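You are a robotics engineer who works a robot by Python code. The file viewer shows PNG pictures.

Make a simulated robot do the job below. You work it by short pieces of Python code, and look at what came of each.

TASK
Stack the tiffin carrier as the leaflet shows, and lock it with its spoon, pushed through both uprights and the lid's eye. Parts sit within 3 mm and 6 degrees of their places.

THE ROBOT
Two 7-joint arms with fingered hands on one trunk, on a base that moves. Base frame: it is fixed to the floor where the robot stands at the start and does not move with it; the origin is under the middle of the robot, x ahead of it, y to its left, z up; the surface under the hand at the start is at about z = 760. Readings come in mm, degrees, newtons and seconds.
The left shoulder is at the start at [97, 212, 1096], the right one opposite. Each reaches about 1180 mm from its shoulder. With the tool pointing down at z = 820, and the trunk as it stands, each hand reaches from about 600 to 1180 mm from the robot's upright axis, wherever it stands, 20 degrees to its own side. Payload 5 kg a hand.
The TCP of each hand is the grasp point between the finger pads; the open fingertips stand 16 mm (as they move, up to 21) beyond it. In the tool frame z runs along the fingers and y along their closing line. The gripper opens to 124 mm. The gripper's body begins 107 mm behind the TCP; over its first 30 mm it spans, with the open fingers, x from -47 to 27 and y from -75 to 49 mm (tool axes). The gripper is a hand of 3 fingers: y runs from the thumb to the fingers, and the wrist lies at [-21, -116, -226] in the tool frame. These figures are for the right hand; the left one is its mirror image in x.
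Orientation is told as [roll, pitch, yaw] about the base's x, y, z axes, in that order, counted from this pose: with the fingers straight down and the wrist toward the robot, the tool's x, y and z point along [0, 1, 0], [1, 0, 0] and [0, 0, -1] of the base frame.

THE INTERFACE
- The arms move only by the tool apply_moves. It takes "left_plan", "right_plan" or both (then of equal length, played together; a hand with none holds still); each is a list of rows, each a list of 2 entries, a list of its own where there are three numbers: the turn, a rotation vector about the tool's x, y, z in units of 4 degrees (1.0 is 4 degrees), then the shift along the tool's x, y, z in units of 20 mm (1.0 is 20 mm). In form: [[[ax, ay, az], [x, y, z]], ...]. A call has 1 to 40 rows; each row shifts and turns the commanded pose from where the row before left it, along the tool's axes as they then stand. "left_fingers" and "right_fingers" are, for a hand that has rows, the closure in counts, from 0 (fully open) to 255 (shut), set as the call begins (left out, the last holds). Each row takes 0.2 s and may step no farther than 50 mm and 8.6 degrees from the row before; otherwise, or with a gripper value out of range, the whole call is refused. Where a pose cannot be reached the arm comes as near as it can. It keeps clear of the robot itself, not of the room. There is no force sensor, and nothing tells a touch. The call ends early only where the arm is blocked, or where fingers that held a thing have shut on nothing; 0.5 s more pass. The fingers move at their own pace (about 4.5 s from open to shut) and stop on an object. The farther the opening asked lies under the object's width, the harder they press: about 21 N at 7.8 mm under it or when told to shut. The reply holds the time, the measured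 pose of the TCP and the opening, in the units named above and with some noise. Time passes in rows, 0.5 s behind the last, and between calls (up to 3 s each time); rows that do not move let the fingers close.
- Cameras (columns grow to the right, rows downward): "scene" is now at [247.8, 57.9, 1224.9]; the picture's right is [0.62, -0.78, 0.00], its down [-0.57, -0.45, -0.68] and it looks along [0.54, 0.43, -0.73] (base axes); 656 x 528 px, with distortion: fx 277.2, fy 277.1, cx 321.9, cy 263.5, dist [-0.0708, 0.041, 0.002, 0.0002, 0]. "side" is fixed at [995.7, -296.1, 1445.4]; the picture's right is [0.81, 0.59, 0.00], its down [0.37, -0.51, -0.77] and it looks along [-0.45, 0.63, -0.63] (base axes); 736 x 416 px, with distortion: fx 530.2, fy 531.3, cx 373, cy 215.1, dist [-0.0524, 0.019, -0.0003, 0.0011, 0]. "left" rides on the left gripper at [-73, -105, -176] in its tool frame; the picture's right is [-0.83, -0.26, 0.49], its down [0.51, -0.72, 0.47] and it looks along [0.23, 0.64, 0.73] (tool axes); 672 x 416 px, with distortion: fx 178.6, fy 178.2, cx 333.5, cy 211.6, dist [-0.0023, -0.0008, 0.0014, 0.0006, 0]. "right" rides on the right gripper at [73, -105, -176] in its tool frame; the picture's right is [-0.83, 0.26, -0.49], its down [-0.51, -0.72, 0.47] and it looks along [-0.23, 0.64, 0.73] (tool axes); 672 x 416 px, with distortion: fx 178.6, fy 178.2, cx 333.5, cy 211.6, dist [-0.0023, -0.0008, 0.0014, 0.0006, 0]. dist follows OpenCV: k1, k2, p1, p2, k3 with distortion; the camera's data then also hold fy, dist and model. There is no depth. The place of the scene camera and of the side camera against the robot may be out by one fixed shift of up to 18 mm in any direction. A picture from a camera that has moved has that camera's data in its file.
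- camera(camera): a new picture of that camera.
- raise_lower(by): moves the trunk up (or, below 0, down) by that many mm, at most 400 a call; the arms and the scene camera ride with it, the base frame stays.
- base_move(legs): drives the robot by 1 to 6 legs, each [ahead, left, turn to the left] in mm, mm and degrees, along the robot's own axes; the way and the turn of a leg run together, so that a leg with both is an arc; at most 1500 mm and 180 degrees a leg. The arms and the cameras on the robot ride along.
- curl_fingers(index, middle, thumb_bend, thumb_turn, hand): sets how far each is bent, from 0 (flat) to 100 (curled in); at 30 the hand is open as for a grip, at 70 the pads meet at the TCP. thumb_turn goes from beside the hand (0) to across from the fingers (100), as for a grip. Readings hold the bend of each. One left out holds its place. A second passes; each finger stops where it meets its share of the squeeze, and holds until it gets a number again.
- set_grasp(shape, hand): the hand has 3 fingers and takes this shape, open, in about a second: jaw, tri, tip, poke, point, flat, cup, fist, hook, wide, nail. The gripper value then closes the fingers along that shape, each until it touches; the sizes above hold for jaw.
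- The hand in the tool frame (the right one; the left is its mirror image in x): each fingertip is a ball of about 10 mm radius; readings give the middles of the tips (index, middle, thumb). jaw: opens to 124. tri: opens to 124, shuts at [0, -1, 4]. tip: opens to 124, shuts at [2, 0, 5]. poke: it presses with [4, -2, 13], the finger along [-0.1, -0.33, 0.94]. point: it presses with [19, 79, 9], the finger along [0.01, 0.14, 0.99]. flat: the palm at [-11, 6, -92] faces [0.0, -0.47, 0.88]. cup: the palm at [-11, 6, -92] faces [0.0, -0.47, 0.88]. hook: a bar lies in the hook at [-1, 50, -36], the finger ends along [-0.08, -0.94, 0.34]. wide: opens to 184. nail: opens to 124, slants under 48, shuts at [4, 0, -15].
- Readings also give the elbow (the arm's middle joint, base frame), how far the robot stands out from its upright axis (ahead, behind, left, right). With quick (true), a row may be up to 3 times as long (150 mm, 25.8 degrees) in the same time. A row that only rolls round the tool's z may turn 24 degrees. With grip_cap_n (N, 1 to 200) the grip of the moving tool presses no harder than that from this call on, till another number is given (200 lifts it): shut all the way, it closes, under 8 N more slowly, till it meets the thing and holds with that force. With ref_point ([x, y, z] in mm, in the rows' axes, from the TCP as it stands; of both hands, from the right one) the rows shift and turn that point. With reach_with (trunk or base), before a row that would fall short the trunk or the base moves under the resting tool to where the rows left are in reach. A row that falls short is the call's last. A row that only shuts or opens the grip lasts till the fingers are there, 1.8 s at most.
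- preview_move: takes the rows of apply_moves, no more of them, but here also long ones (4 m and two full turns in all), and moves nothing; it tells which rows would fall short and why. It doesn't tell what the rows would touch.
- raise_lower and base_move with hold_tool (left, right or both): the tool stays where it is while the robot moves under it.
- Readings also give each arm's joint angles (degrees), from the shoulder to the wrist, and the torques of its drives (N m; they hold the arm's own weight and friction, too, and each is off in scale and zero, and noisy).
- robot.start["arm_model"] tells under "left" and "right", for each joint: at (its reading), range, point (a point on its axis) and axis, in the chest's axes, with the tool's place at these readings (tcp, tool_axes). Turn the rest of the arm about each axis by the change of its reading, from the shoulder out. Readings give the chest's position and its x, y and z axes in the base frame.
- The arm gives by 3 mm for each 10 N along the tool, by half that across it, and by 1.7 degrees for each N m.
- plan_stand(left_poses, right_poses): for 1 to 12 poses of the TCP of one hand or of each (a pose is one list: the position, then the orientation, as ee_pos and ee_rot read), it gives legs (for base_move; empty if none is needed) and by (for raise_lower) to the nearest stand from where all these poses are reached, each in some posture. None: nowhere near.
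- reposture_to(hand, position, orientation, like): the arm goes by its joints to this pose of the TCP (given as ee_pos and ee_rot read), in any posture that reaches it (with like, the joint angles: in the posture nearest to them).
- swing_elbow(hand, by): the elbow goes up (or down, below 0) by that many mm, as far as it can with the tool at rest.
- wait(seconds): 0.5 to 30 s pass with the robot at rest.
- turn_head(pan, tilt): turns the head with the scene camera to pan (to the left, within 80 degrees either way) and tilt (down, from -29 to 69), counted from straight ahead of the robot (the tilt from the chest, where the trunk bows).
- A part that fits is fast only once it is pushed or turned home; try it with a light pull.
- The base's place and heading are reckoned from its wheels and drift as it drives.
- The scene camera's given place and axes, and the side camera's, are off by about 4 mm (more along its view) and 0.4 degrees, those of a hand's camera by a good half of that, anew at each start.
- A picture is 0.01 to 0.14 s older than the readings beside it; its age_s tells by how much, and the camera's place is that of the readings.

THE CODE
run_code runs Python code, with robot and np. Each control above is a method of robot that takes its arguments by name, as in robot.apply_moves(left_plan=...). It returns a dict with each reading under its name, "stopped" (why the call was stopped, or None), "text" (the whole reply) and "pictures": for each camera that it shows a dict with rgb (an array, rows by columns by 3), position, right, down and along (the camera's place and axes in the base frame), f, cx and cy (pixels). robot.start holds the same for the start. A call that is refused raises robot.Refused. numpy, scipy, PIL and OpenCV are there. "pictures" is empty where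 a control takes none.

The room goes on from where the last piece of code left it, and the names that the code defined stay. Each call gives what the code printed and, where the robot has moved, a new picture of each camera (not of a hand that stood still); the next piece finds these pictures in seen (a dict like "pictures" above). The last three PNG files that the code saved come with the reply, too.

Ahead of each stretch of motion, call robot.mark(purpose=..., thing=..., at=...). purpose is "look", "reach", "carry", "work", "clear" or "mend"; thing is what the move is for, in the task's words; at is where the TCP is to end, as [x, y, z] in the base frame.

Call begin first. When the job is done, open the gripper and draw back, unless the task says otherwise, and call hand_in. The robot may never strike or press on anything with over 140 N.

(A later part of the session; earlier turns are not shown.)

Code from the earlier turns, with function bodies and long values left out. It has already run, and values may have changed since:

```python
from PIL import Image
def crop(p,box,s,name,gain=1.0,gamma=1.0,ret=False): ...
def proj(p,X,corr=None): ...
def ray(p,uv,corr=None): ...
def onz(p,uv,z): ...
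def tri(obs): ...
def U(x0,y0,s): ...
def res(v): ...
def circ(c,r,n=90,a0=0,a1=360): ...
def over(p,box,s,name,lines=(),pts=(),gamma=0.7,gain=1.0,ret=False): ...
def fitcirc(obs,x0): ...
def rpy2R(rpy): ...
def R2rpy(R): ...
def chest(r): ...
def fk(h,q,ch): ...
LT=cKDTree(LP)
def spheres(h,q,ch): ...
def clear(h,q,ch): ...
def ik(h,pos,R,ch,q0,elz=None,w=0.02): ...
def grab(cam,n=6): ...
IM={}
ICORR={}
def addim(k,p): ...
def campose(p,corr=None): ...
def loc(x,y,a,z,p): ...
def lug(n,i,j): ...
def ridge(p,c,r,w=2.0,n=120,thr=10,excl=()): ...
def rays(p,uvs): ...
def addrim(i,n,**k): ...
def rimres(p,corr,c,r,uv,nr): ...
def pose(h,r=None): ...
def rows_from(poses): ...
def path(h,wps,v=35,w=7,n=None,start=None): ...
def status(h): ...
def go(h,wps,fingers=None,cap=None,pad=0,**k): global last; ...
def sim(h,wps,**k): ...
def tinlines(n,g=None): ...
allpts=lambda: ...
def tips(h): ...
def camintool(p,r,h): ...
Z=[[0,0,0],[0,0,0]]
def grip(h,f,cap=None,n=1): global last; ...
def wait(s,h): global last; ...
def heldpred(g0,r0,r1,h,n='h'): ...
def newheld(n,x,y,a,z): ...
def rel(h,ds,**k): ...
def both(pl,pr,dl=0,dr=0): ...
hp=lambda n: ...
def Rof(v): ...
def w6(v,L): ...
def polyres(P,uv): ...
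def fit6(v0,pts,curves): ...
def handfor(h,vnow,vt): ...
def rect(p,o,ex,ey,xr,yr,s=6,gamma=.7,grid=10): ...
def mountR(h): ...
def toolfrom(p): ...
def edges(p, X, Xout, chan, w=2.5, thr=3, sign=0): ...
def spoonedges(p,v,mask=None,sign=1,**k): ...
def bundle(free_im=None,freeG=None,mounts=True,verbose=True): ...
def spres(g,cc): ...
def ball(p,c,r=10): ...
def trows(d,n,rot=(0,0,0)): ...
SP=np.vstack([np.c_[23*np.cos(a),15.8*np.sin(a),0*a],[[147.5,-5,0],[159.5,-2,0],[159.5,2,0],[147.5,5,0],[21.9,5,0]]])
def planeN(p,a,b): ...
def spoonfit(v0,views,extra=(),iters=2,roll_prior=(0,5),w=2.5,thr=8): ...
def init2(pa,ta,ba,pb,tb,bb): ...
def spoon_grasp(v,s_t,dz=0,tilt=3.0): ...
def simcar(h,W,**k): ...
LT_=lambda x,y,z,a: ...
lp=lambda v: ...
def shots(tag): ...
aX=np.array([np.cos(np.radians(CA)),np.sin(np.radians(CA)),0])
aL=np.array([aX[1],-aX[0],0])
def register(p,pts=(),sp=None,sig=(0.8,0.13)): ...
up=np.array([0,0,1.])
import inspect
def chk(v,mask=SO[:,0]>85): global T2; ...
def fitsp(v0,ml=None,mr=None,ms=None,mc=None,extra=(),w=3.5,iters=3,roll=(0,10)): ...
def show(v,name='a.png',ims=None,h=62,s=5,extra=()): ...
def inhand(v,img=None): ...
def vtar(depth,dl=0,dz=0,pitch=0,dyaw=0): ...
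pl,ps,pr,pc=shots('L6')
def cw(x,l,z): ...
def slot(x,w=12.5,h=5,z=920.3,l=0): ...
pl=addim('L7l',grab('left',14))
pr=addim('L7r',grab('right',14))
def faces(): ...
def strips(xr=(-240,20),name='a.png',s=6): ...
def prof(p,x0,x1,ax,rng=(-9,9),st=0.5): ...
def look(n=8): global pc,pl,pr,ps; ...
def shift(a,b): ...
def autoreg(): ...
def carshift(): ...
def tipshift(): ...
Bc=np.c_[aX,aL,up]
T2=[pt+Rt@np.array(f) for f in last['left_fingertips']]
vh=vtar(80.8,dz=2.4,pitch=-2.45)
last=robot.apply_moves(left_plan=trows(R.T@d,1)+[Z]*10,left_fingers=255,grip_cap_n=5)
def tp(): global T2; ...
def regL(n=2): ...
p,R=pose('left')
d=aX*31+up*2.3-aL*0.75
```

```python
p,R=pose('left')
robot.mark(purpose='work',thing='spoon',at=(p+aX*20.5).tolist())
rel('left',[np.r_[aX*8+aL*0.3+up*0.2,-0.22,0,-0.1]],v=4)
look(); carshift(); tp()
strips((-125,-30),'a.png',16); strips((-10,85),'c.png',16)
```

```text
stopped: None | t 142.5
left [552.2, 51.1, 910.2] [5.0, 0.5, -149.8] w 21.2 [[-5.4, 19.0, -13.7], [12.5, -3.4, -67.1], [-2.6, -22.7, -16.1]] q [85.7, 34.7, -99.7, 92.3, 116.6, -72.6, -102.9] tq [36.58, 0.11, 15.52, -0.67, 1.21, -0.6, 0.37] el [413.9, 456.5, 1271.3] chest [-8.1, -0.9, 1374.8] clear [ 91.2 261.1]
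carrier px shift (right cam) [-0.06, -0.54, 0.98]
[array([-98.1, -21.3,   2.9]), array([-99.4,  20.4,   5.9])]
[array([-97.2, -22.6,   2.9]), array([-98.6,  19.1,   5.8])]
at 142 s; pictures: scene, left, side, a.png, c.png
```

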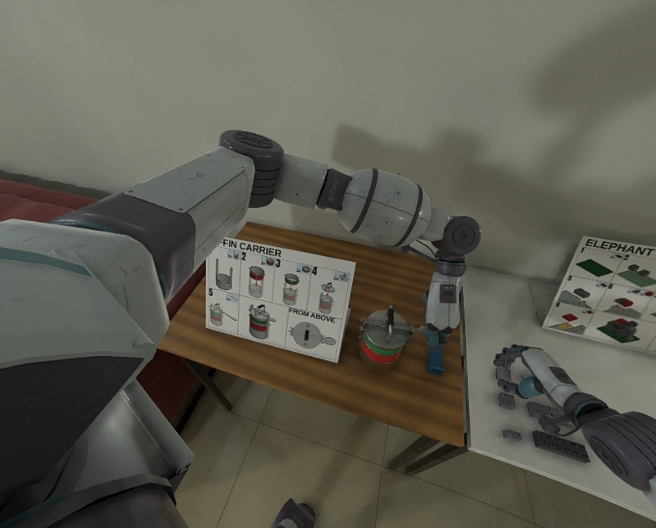

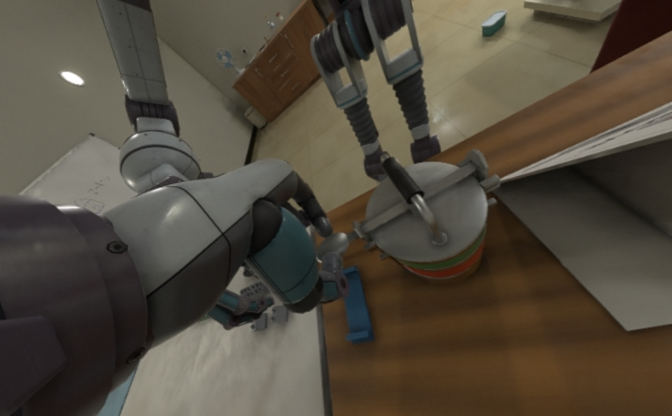

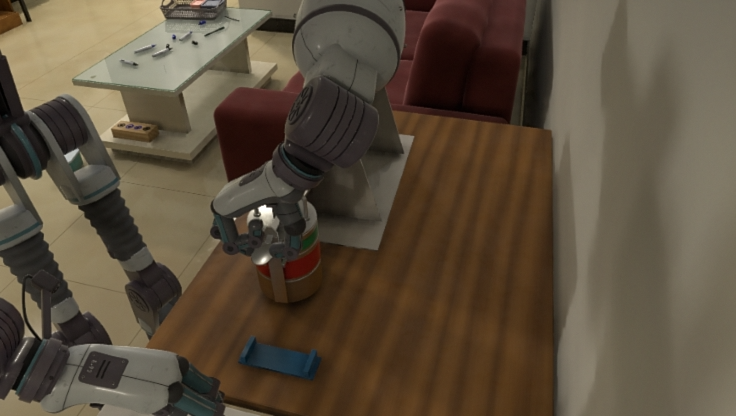

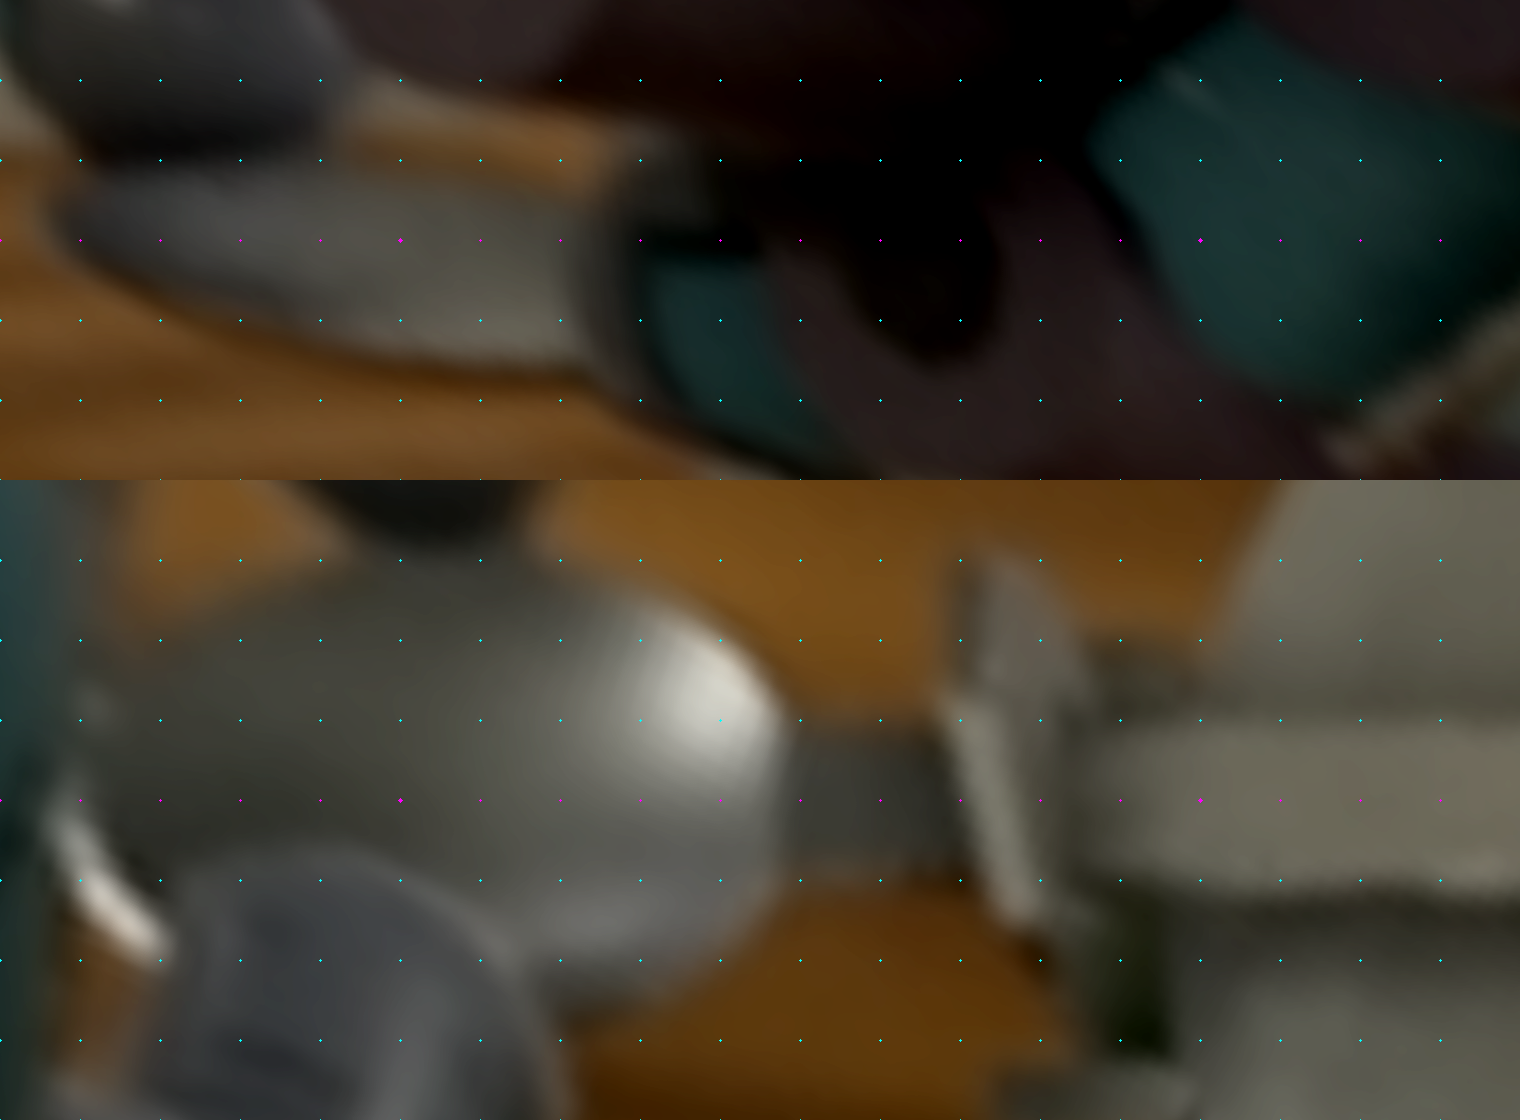

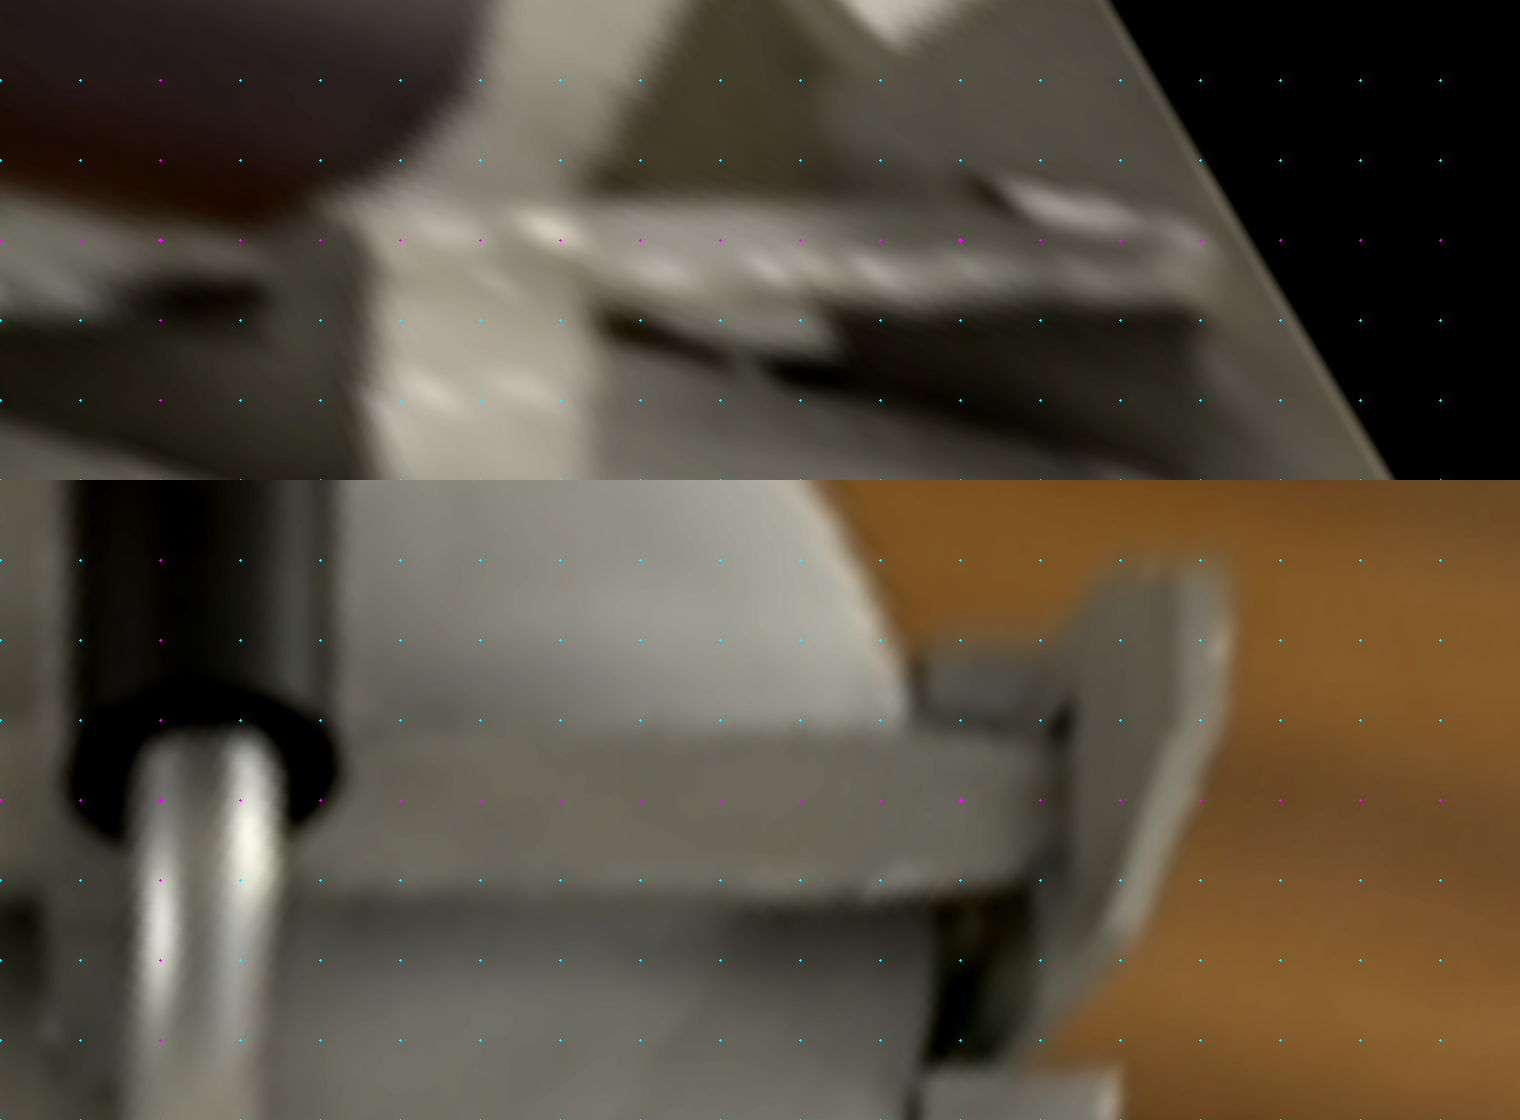

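```python
p,R=pose('left')
robot.mark(purpose='work',thing='spoon',at=(p+aX*13).tolist())
rel('left',[np.r_[aX*13+up*0.3,0,0,0]],v=4)
look(); carshift(); tp()
strips((-115,-20),'a.png',16); strips((-10,85),'c.png',16)
crop(pc,(280,305,350,365),16,'b.png',gamma=1.2)
```

```text
stopped: None | t 143.8
left [545.5, 62.3, 911.2] [5.0, 0.5, -149.7] w 20.7 [[-5.4, 19.0, -13.7], [12.5, -3.4, -67.1], [-2.6, -22.7, -16.1]] q [85.6, 36.4, -99.6, 93.8, 116.2, -72.6, -102.9] tq [36.14, 0.94, 14.99, 0.21, 1.2, -0.6, 0.38] el [403.8, 469.4, 1270.6] chest [-7.7, -0.0, 1373.8] clear [ 86.2 261.6]
carrier px shift (right cam) [0.14, -0.35, 0.97]
[array([-85. , -21.8,   3.9]), array([-86.3,  19.9,   6.9])]
[array([-83.5, -22.7,   4.7]), array([-84.8,  19. ,   7.7])]
at 144 s; pictures: scene, left, side, a.png, c.png, b.png
```

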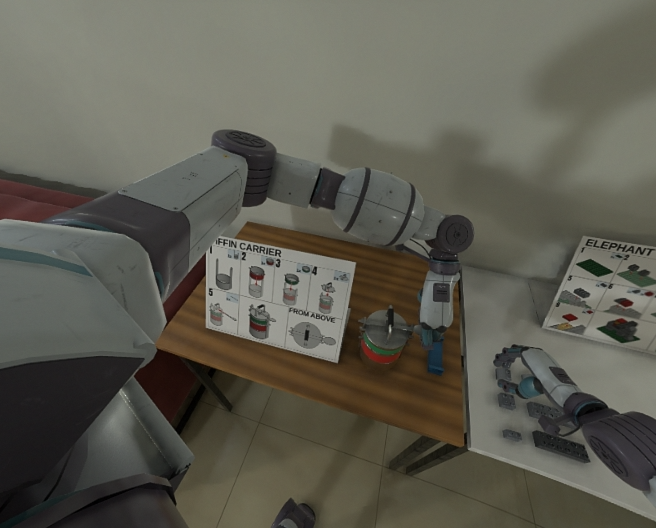

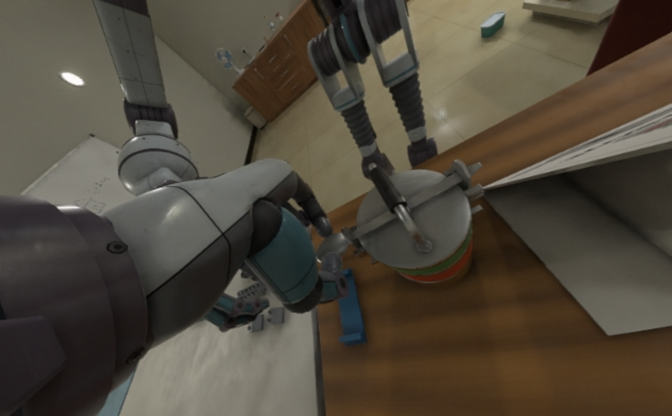

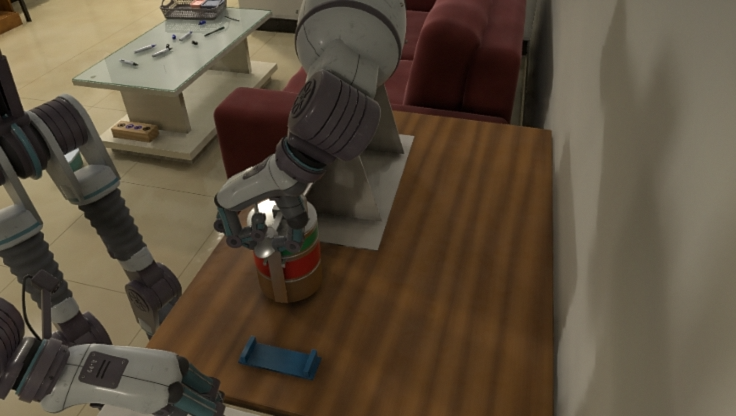

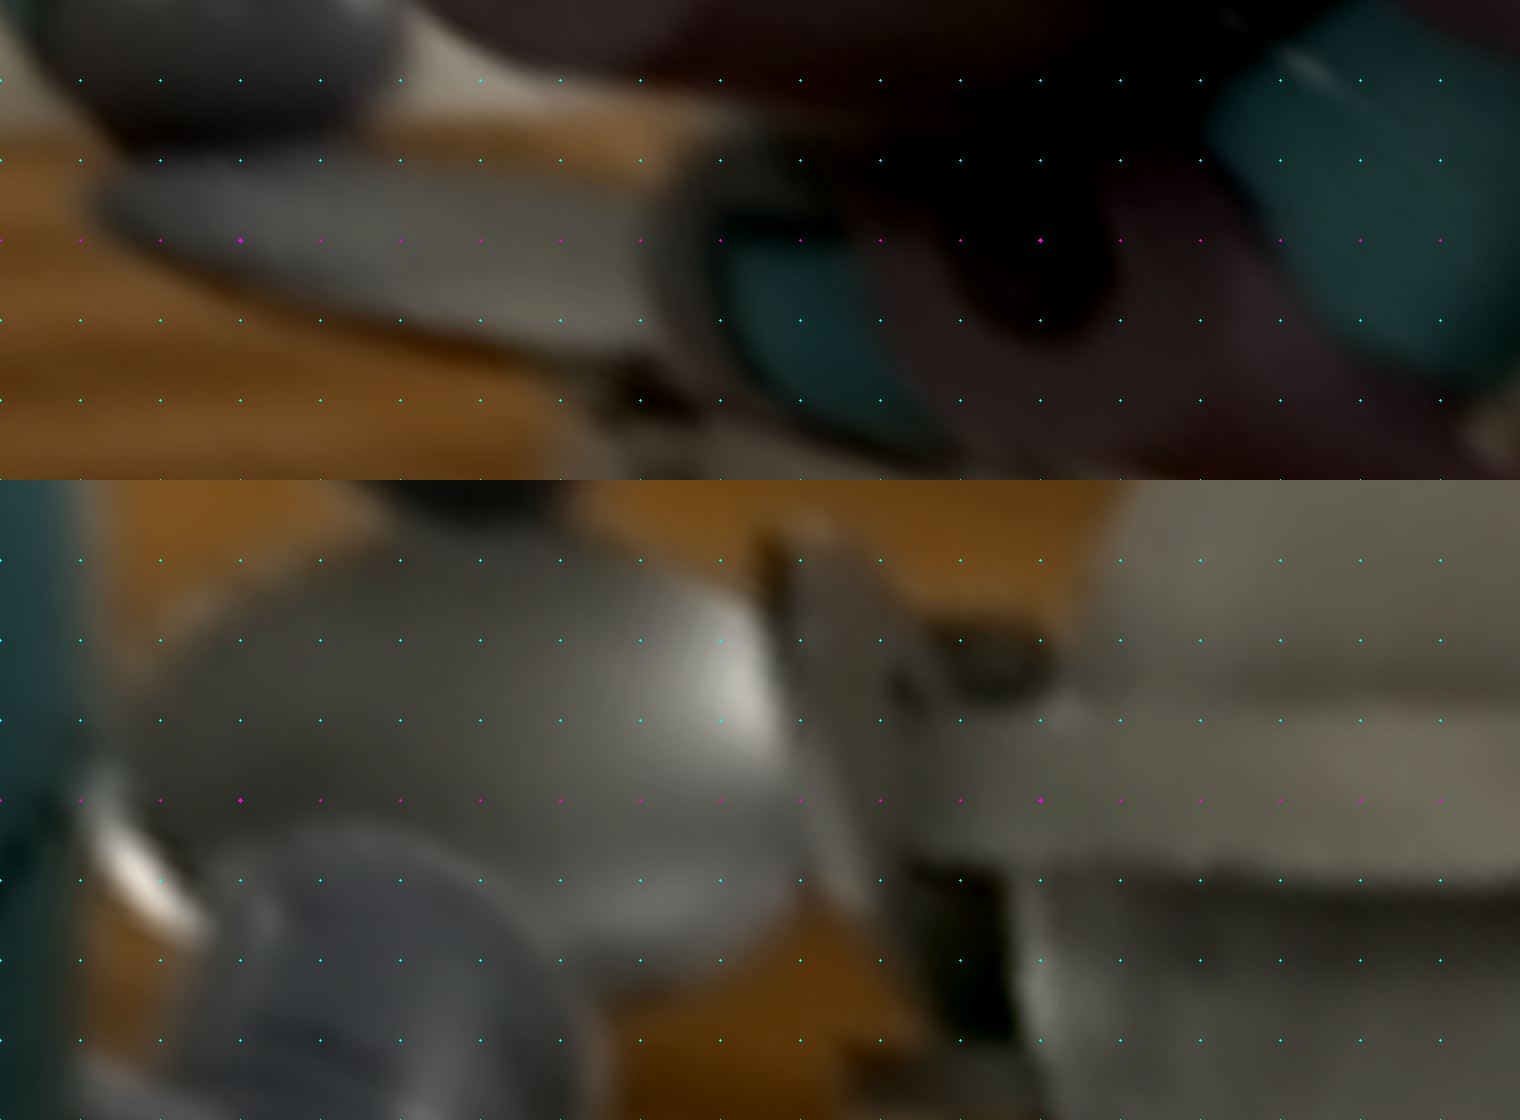

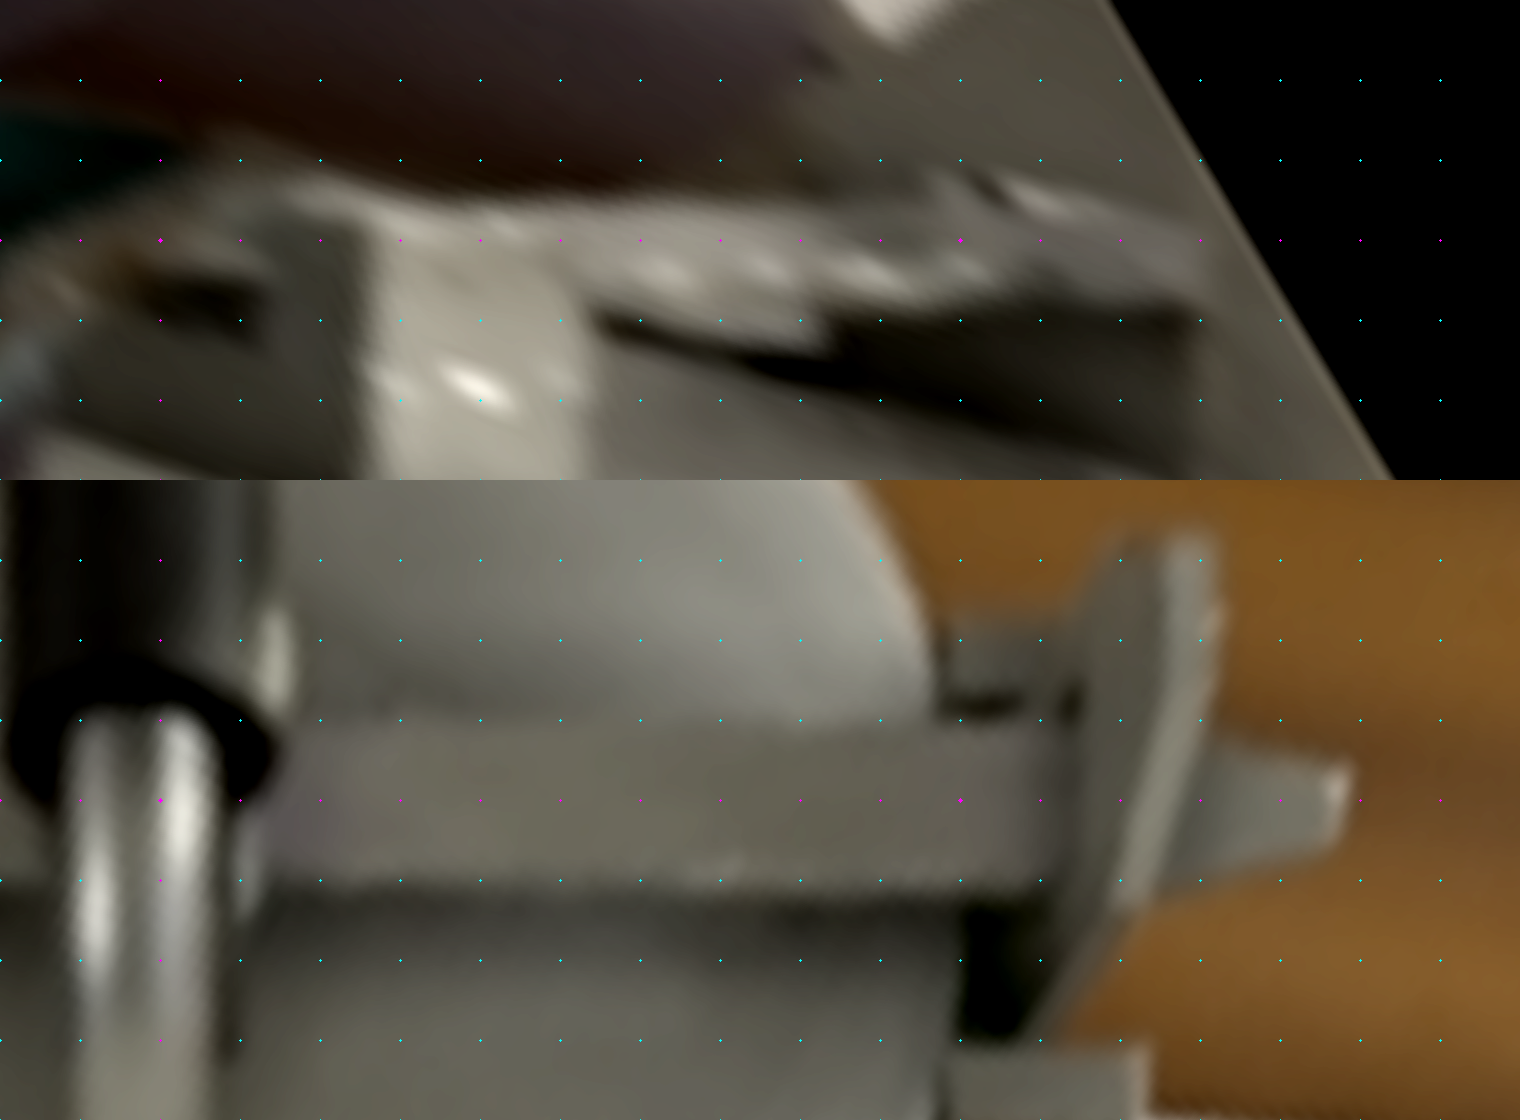

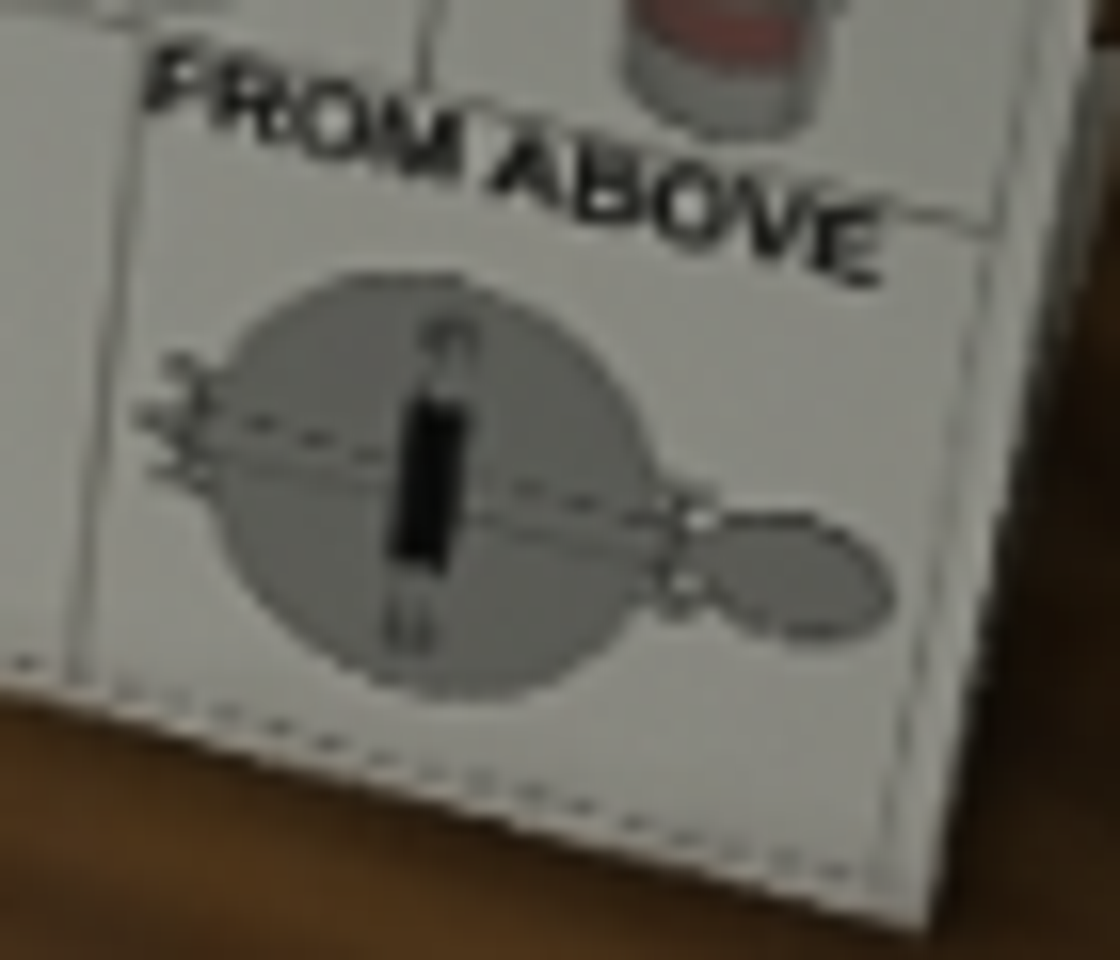

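```python
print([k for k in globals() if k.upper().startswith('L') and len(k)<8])
P=LT.data; c=P.mean(0); u,s,vt=np.linalg.svd(P-c,full_matrices=False); n=vt[2]; print(c,n,s)
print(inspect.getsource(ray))
```

```text
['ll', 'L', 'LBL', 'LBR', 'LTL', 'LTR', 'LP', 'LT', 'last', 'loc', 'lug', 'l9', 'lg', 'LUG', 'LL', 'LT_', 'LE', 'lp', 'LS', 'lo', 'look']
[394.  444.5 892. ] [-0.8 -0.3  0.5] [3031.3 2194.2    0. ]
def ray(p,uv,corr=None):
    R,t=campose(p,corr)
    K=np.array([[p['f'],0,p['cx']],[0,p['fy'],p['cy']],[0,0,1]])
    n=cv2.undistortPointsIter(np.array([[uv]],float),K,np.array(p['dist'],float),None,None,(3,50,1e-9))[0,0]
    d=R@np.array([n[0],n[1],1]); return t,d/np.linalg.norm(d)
at 144 s; pictures: none, as the robot has not moved
```

```python
def onL(p,uv):
    t,d=ray(p,uv); return t+d*((c-t)@n)/(d@n)
o=onL(pc,(280+428/16-.5,305+485/16-.5)); e1=onL(pc,(280+702/16-.5,305+556/16-.5))-onL(pc,(280+157/16-.5,305+416/16-.5)); sc=np.linalg.norm(e1)/132.5; e1/=np.linalg.norm(e1); e2=np.cross(n,e1); e2*=np.sign(e2[2]); print(o,e1,e2,sc)
res=[]
for k,p in IM.items():
    try:
        Rc,tc=campose(p,ICORR.get(k)) if False else campose(p)
        if (Rc.T@(o-tc))[2]<50 or (tc-o)@n*np.sign(n[2])<0: continue
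        uv=proj(p,np.array([o-e1*sc*80,o+e1*sc*120])); H_,W_=p['rgb'].shape[:2]
        if uv.min()<0 or uv[:,0].max()>W_ or uv[:,1].max()>H_: continue
        res.append((np.linalg.norm(uv[0]-uv[1]).round(0),k))
    except Exception as e: pass
res.sort(reverse=True); print(res[:25])
A=[rect(IM[k],o,e1*sc,e2*sc,(-90,130),(-25,25),s=6,grid=10) for _,k in res[:5]]
Image.fromarray(np.vstack(A)).save('a.png')
A=[rect(IM[k],o,e1*sc,e2*sc,(-90,130),(-25,25),s=6,grid=10) for _,k in res[5:9]]+[rect(pc,o,e1*sc,e2*sc,(-90,130),(-25,25),s=6,grid=10)]
Image.fromarray(np.vstack(A)).save('b.png')
```

```text
[398.5 323.4 817.6] [ 0.4 -0.9 -0. ] [0.5 0.2 0.9] 0.7621076177797523
[(np.float64(139.0), 'F3'), (np.float64(122.0), 'F2'), (np.float64(105.0), 'F1'), (np.float64(82.0), 'Ascene'), (np.float64(71.0), 'D1'), (np.float64(70.0), 'C9'), (np.float64(67.0), 'Bleft'), (np.float64(64.0), 'C8'), (np.float64(59.0), 'C6'), (np.float64(53.0), 'M9c'), (np.float64(53.0), 'M8c'), (np.float64(53.0), 'M7c'), (np.float64(53.0), 'M6c'), (np.float64(53.0), 'M5c'), (np.float64(53.0), 'M4c'), (np.float64(53.0), 'M3c'), (np.float64(53.0), 'M2c'), (np.float64(53.0), 'M1c'), (np.float64(53.0), 'M11c'), (np.float64(53.0), 'M10c'), (np.float64(53.0), 'L6c'), (np.float64(53.0), 'L5c'), (np.float64(53.0), 'L4c'), (np.float64(53.0), 'L3c'), (np.float64(53.0), 'L2c')]
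at 144 s; pictures: a.png, b.png
```

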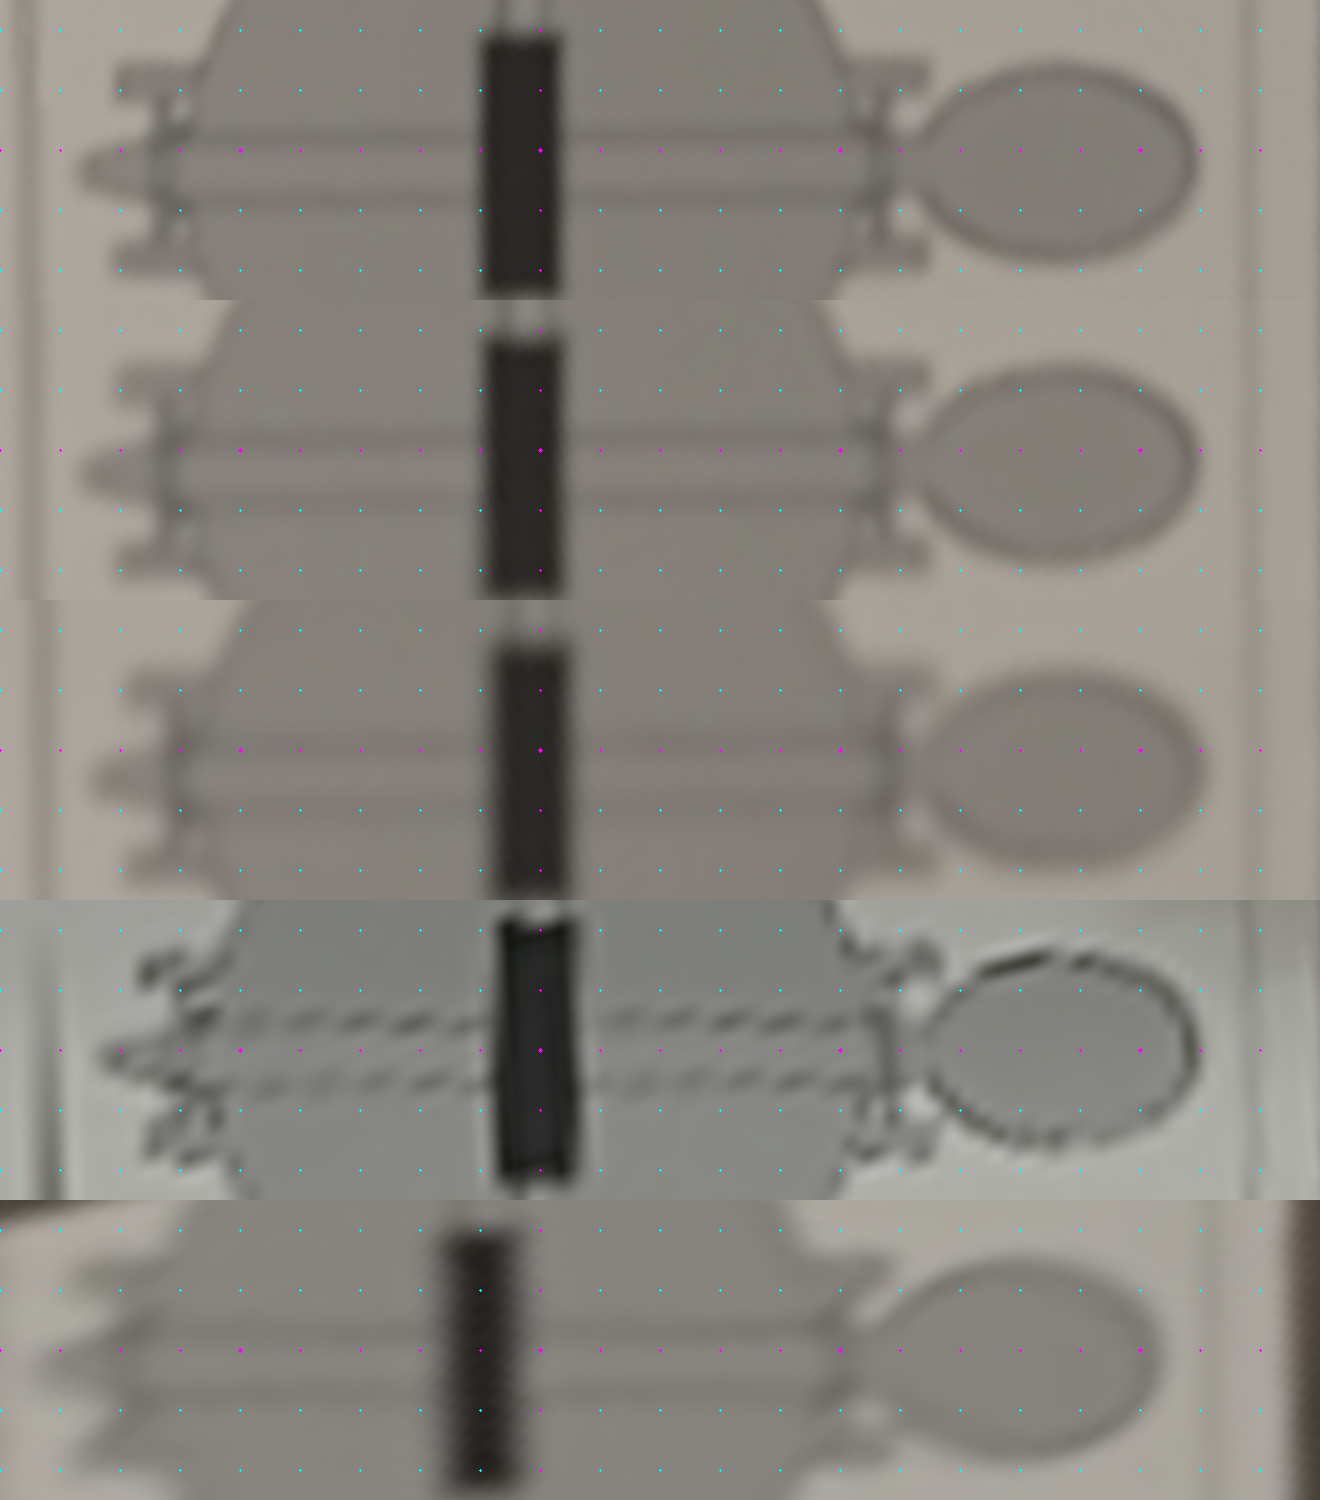

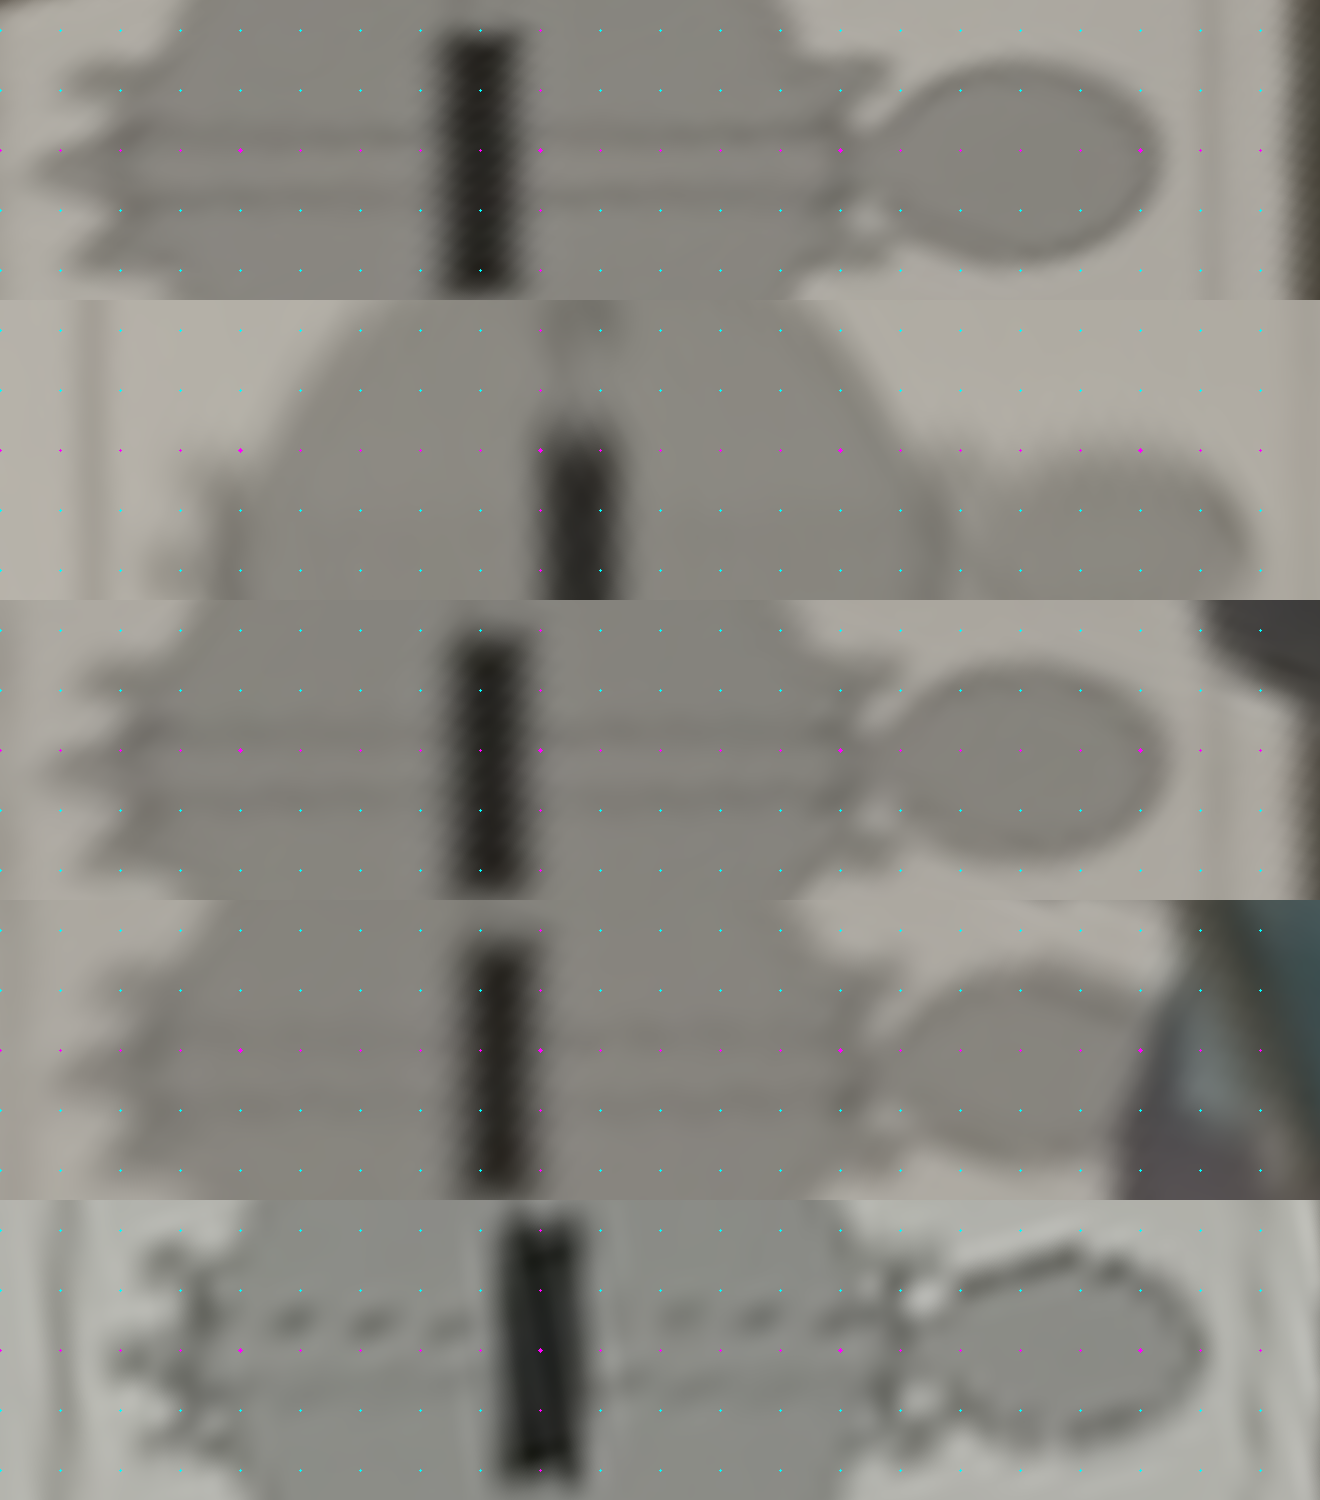

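```python
p,R=pose('left')
robot.mark(purpose='work',thing='spoon',at=(p-aX*2.2).tolist())
rel('left',[np.r_[-aX*2.2-up*0.4,0,0,0]],n=2)
look(14); carshift(); tp()
strips((-115,-20),'a.png',16); strips((-10,85),'c.png',16)
```

```text
stopped: None | t 144.4
left [547.1, 60.4, 912.0] [4.9, 0.4, -149.9] w 20.7 [[-5.4, 19.0, -13.7], [12.5, -3.4, -67.1], [-2.6, -22.7, -16.1]] q [85.5, 36.1, -99.5, 93.5, 116.3, -72.7, -102.9] tq [37.18, 0.55, 15.0, -0.02, 1.23, -0.65, 0.54] el [407.6, 465.3, 1271.8] chest [-7.7, -0.0, 1373.7] clear [ 88.  261.3]
carrier px shift (right cam) [-0.03, -0.22, 0.98]
[array([-87.4, -21.3,   4.8]), array([-88.9,  20.4,   7.7])]
[array([-86.9, -20.3,   5.6]), array([-88.2,  21.5,   8.6])]
at 144 s; pictures: scene, side, a.png, c.png
```

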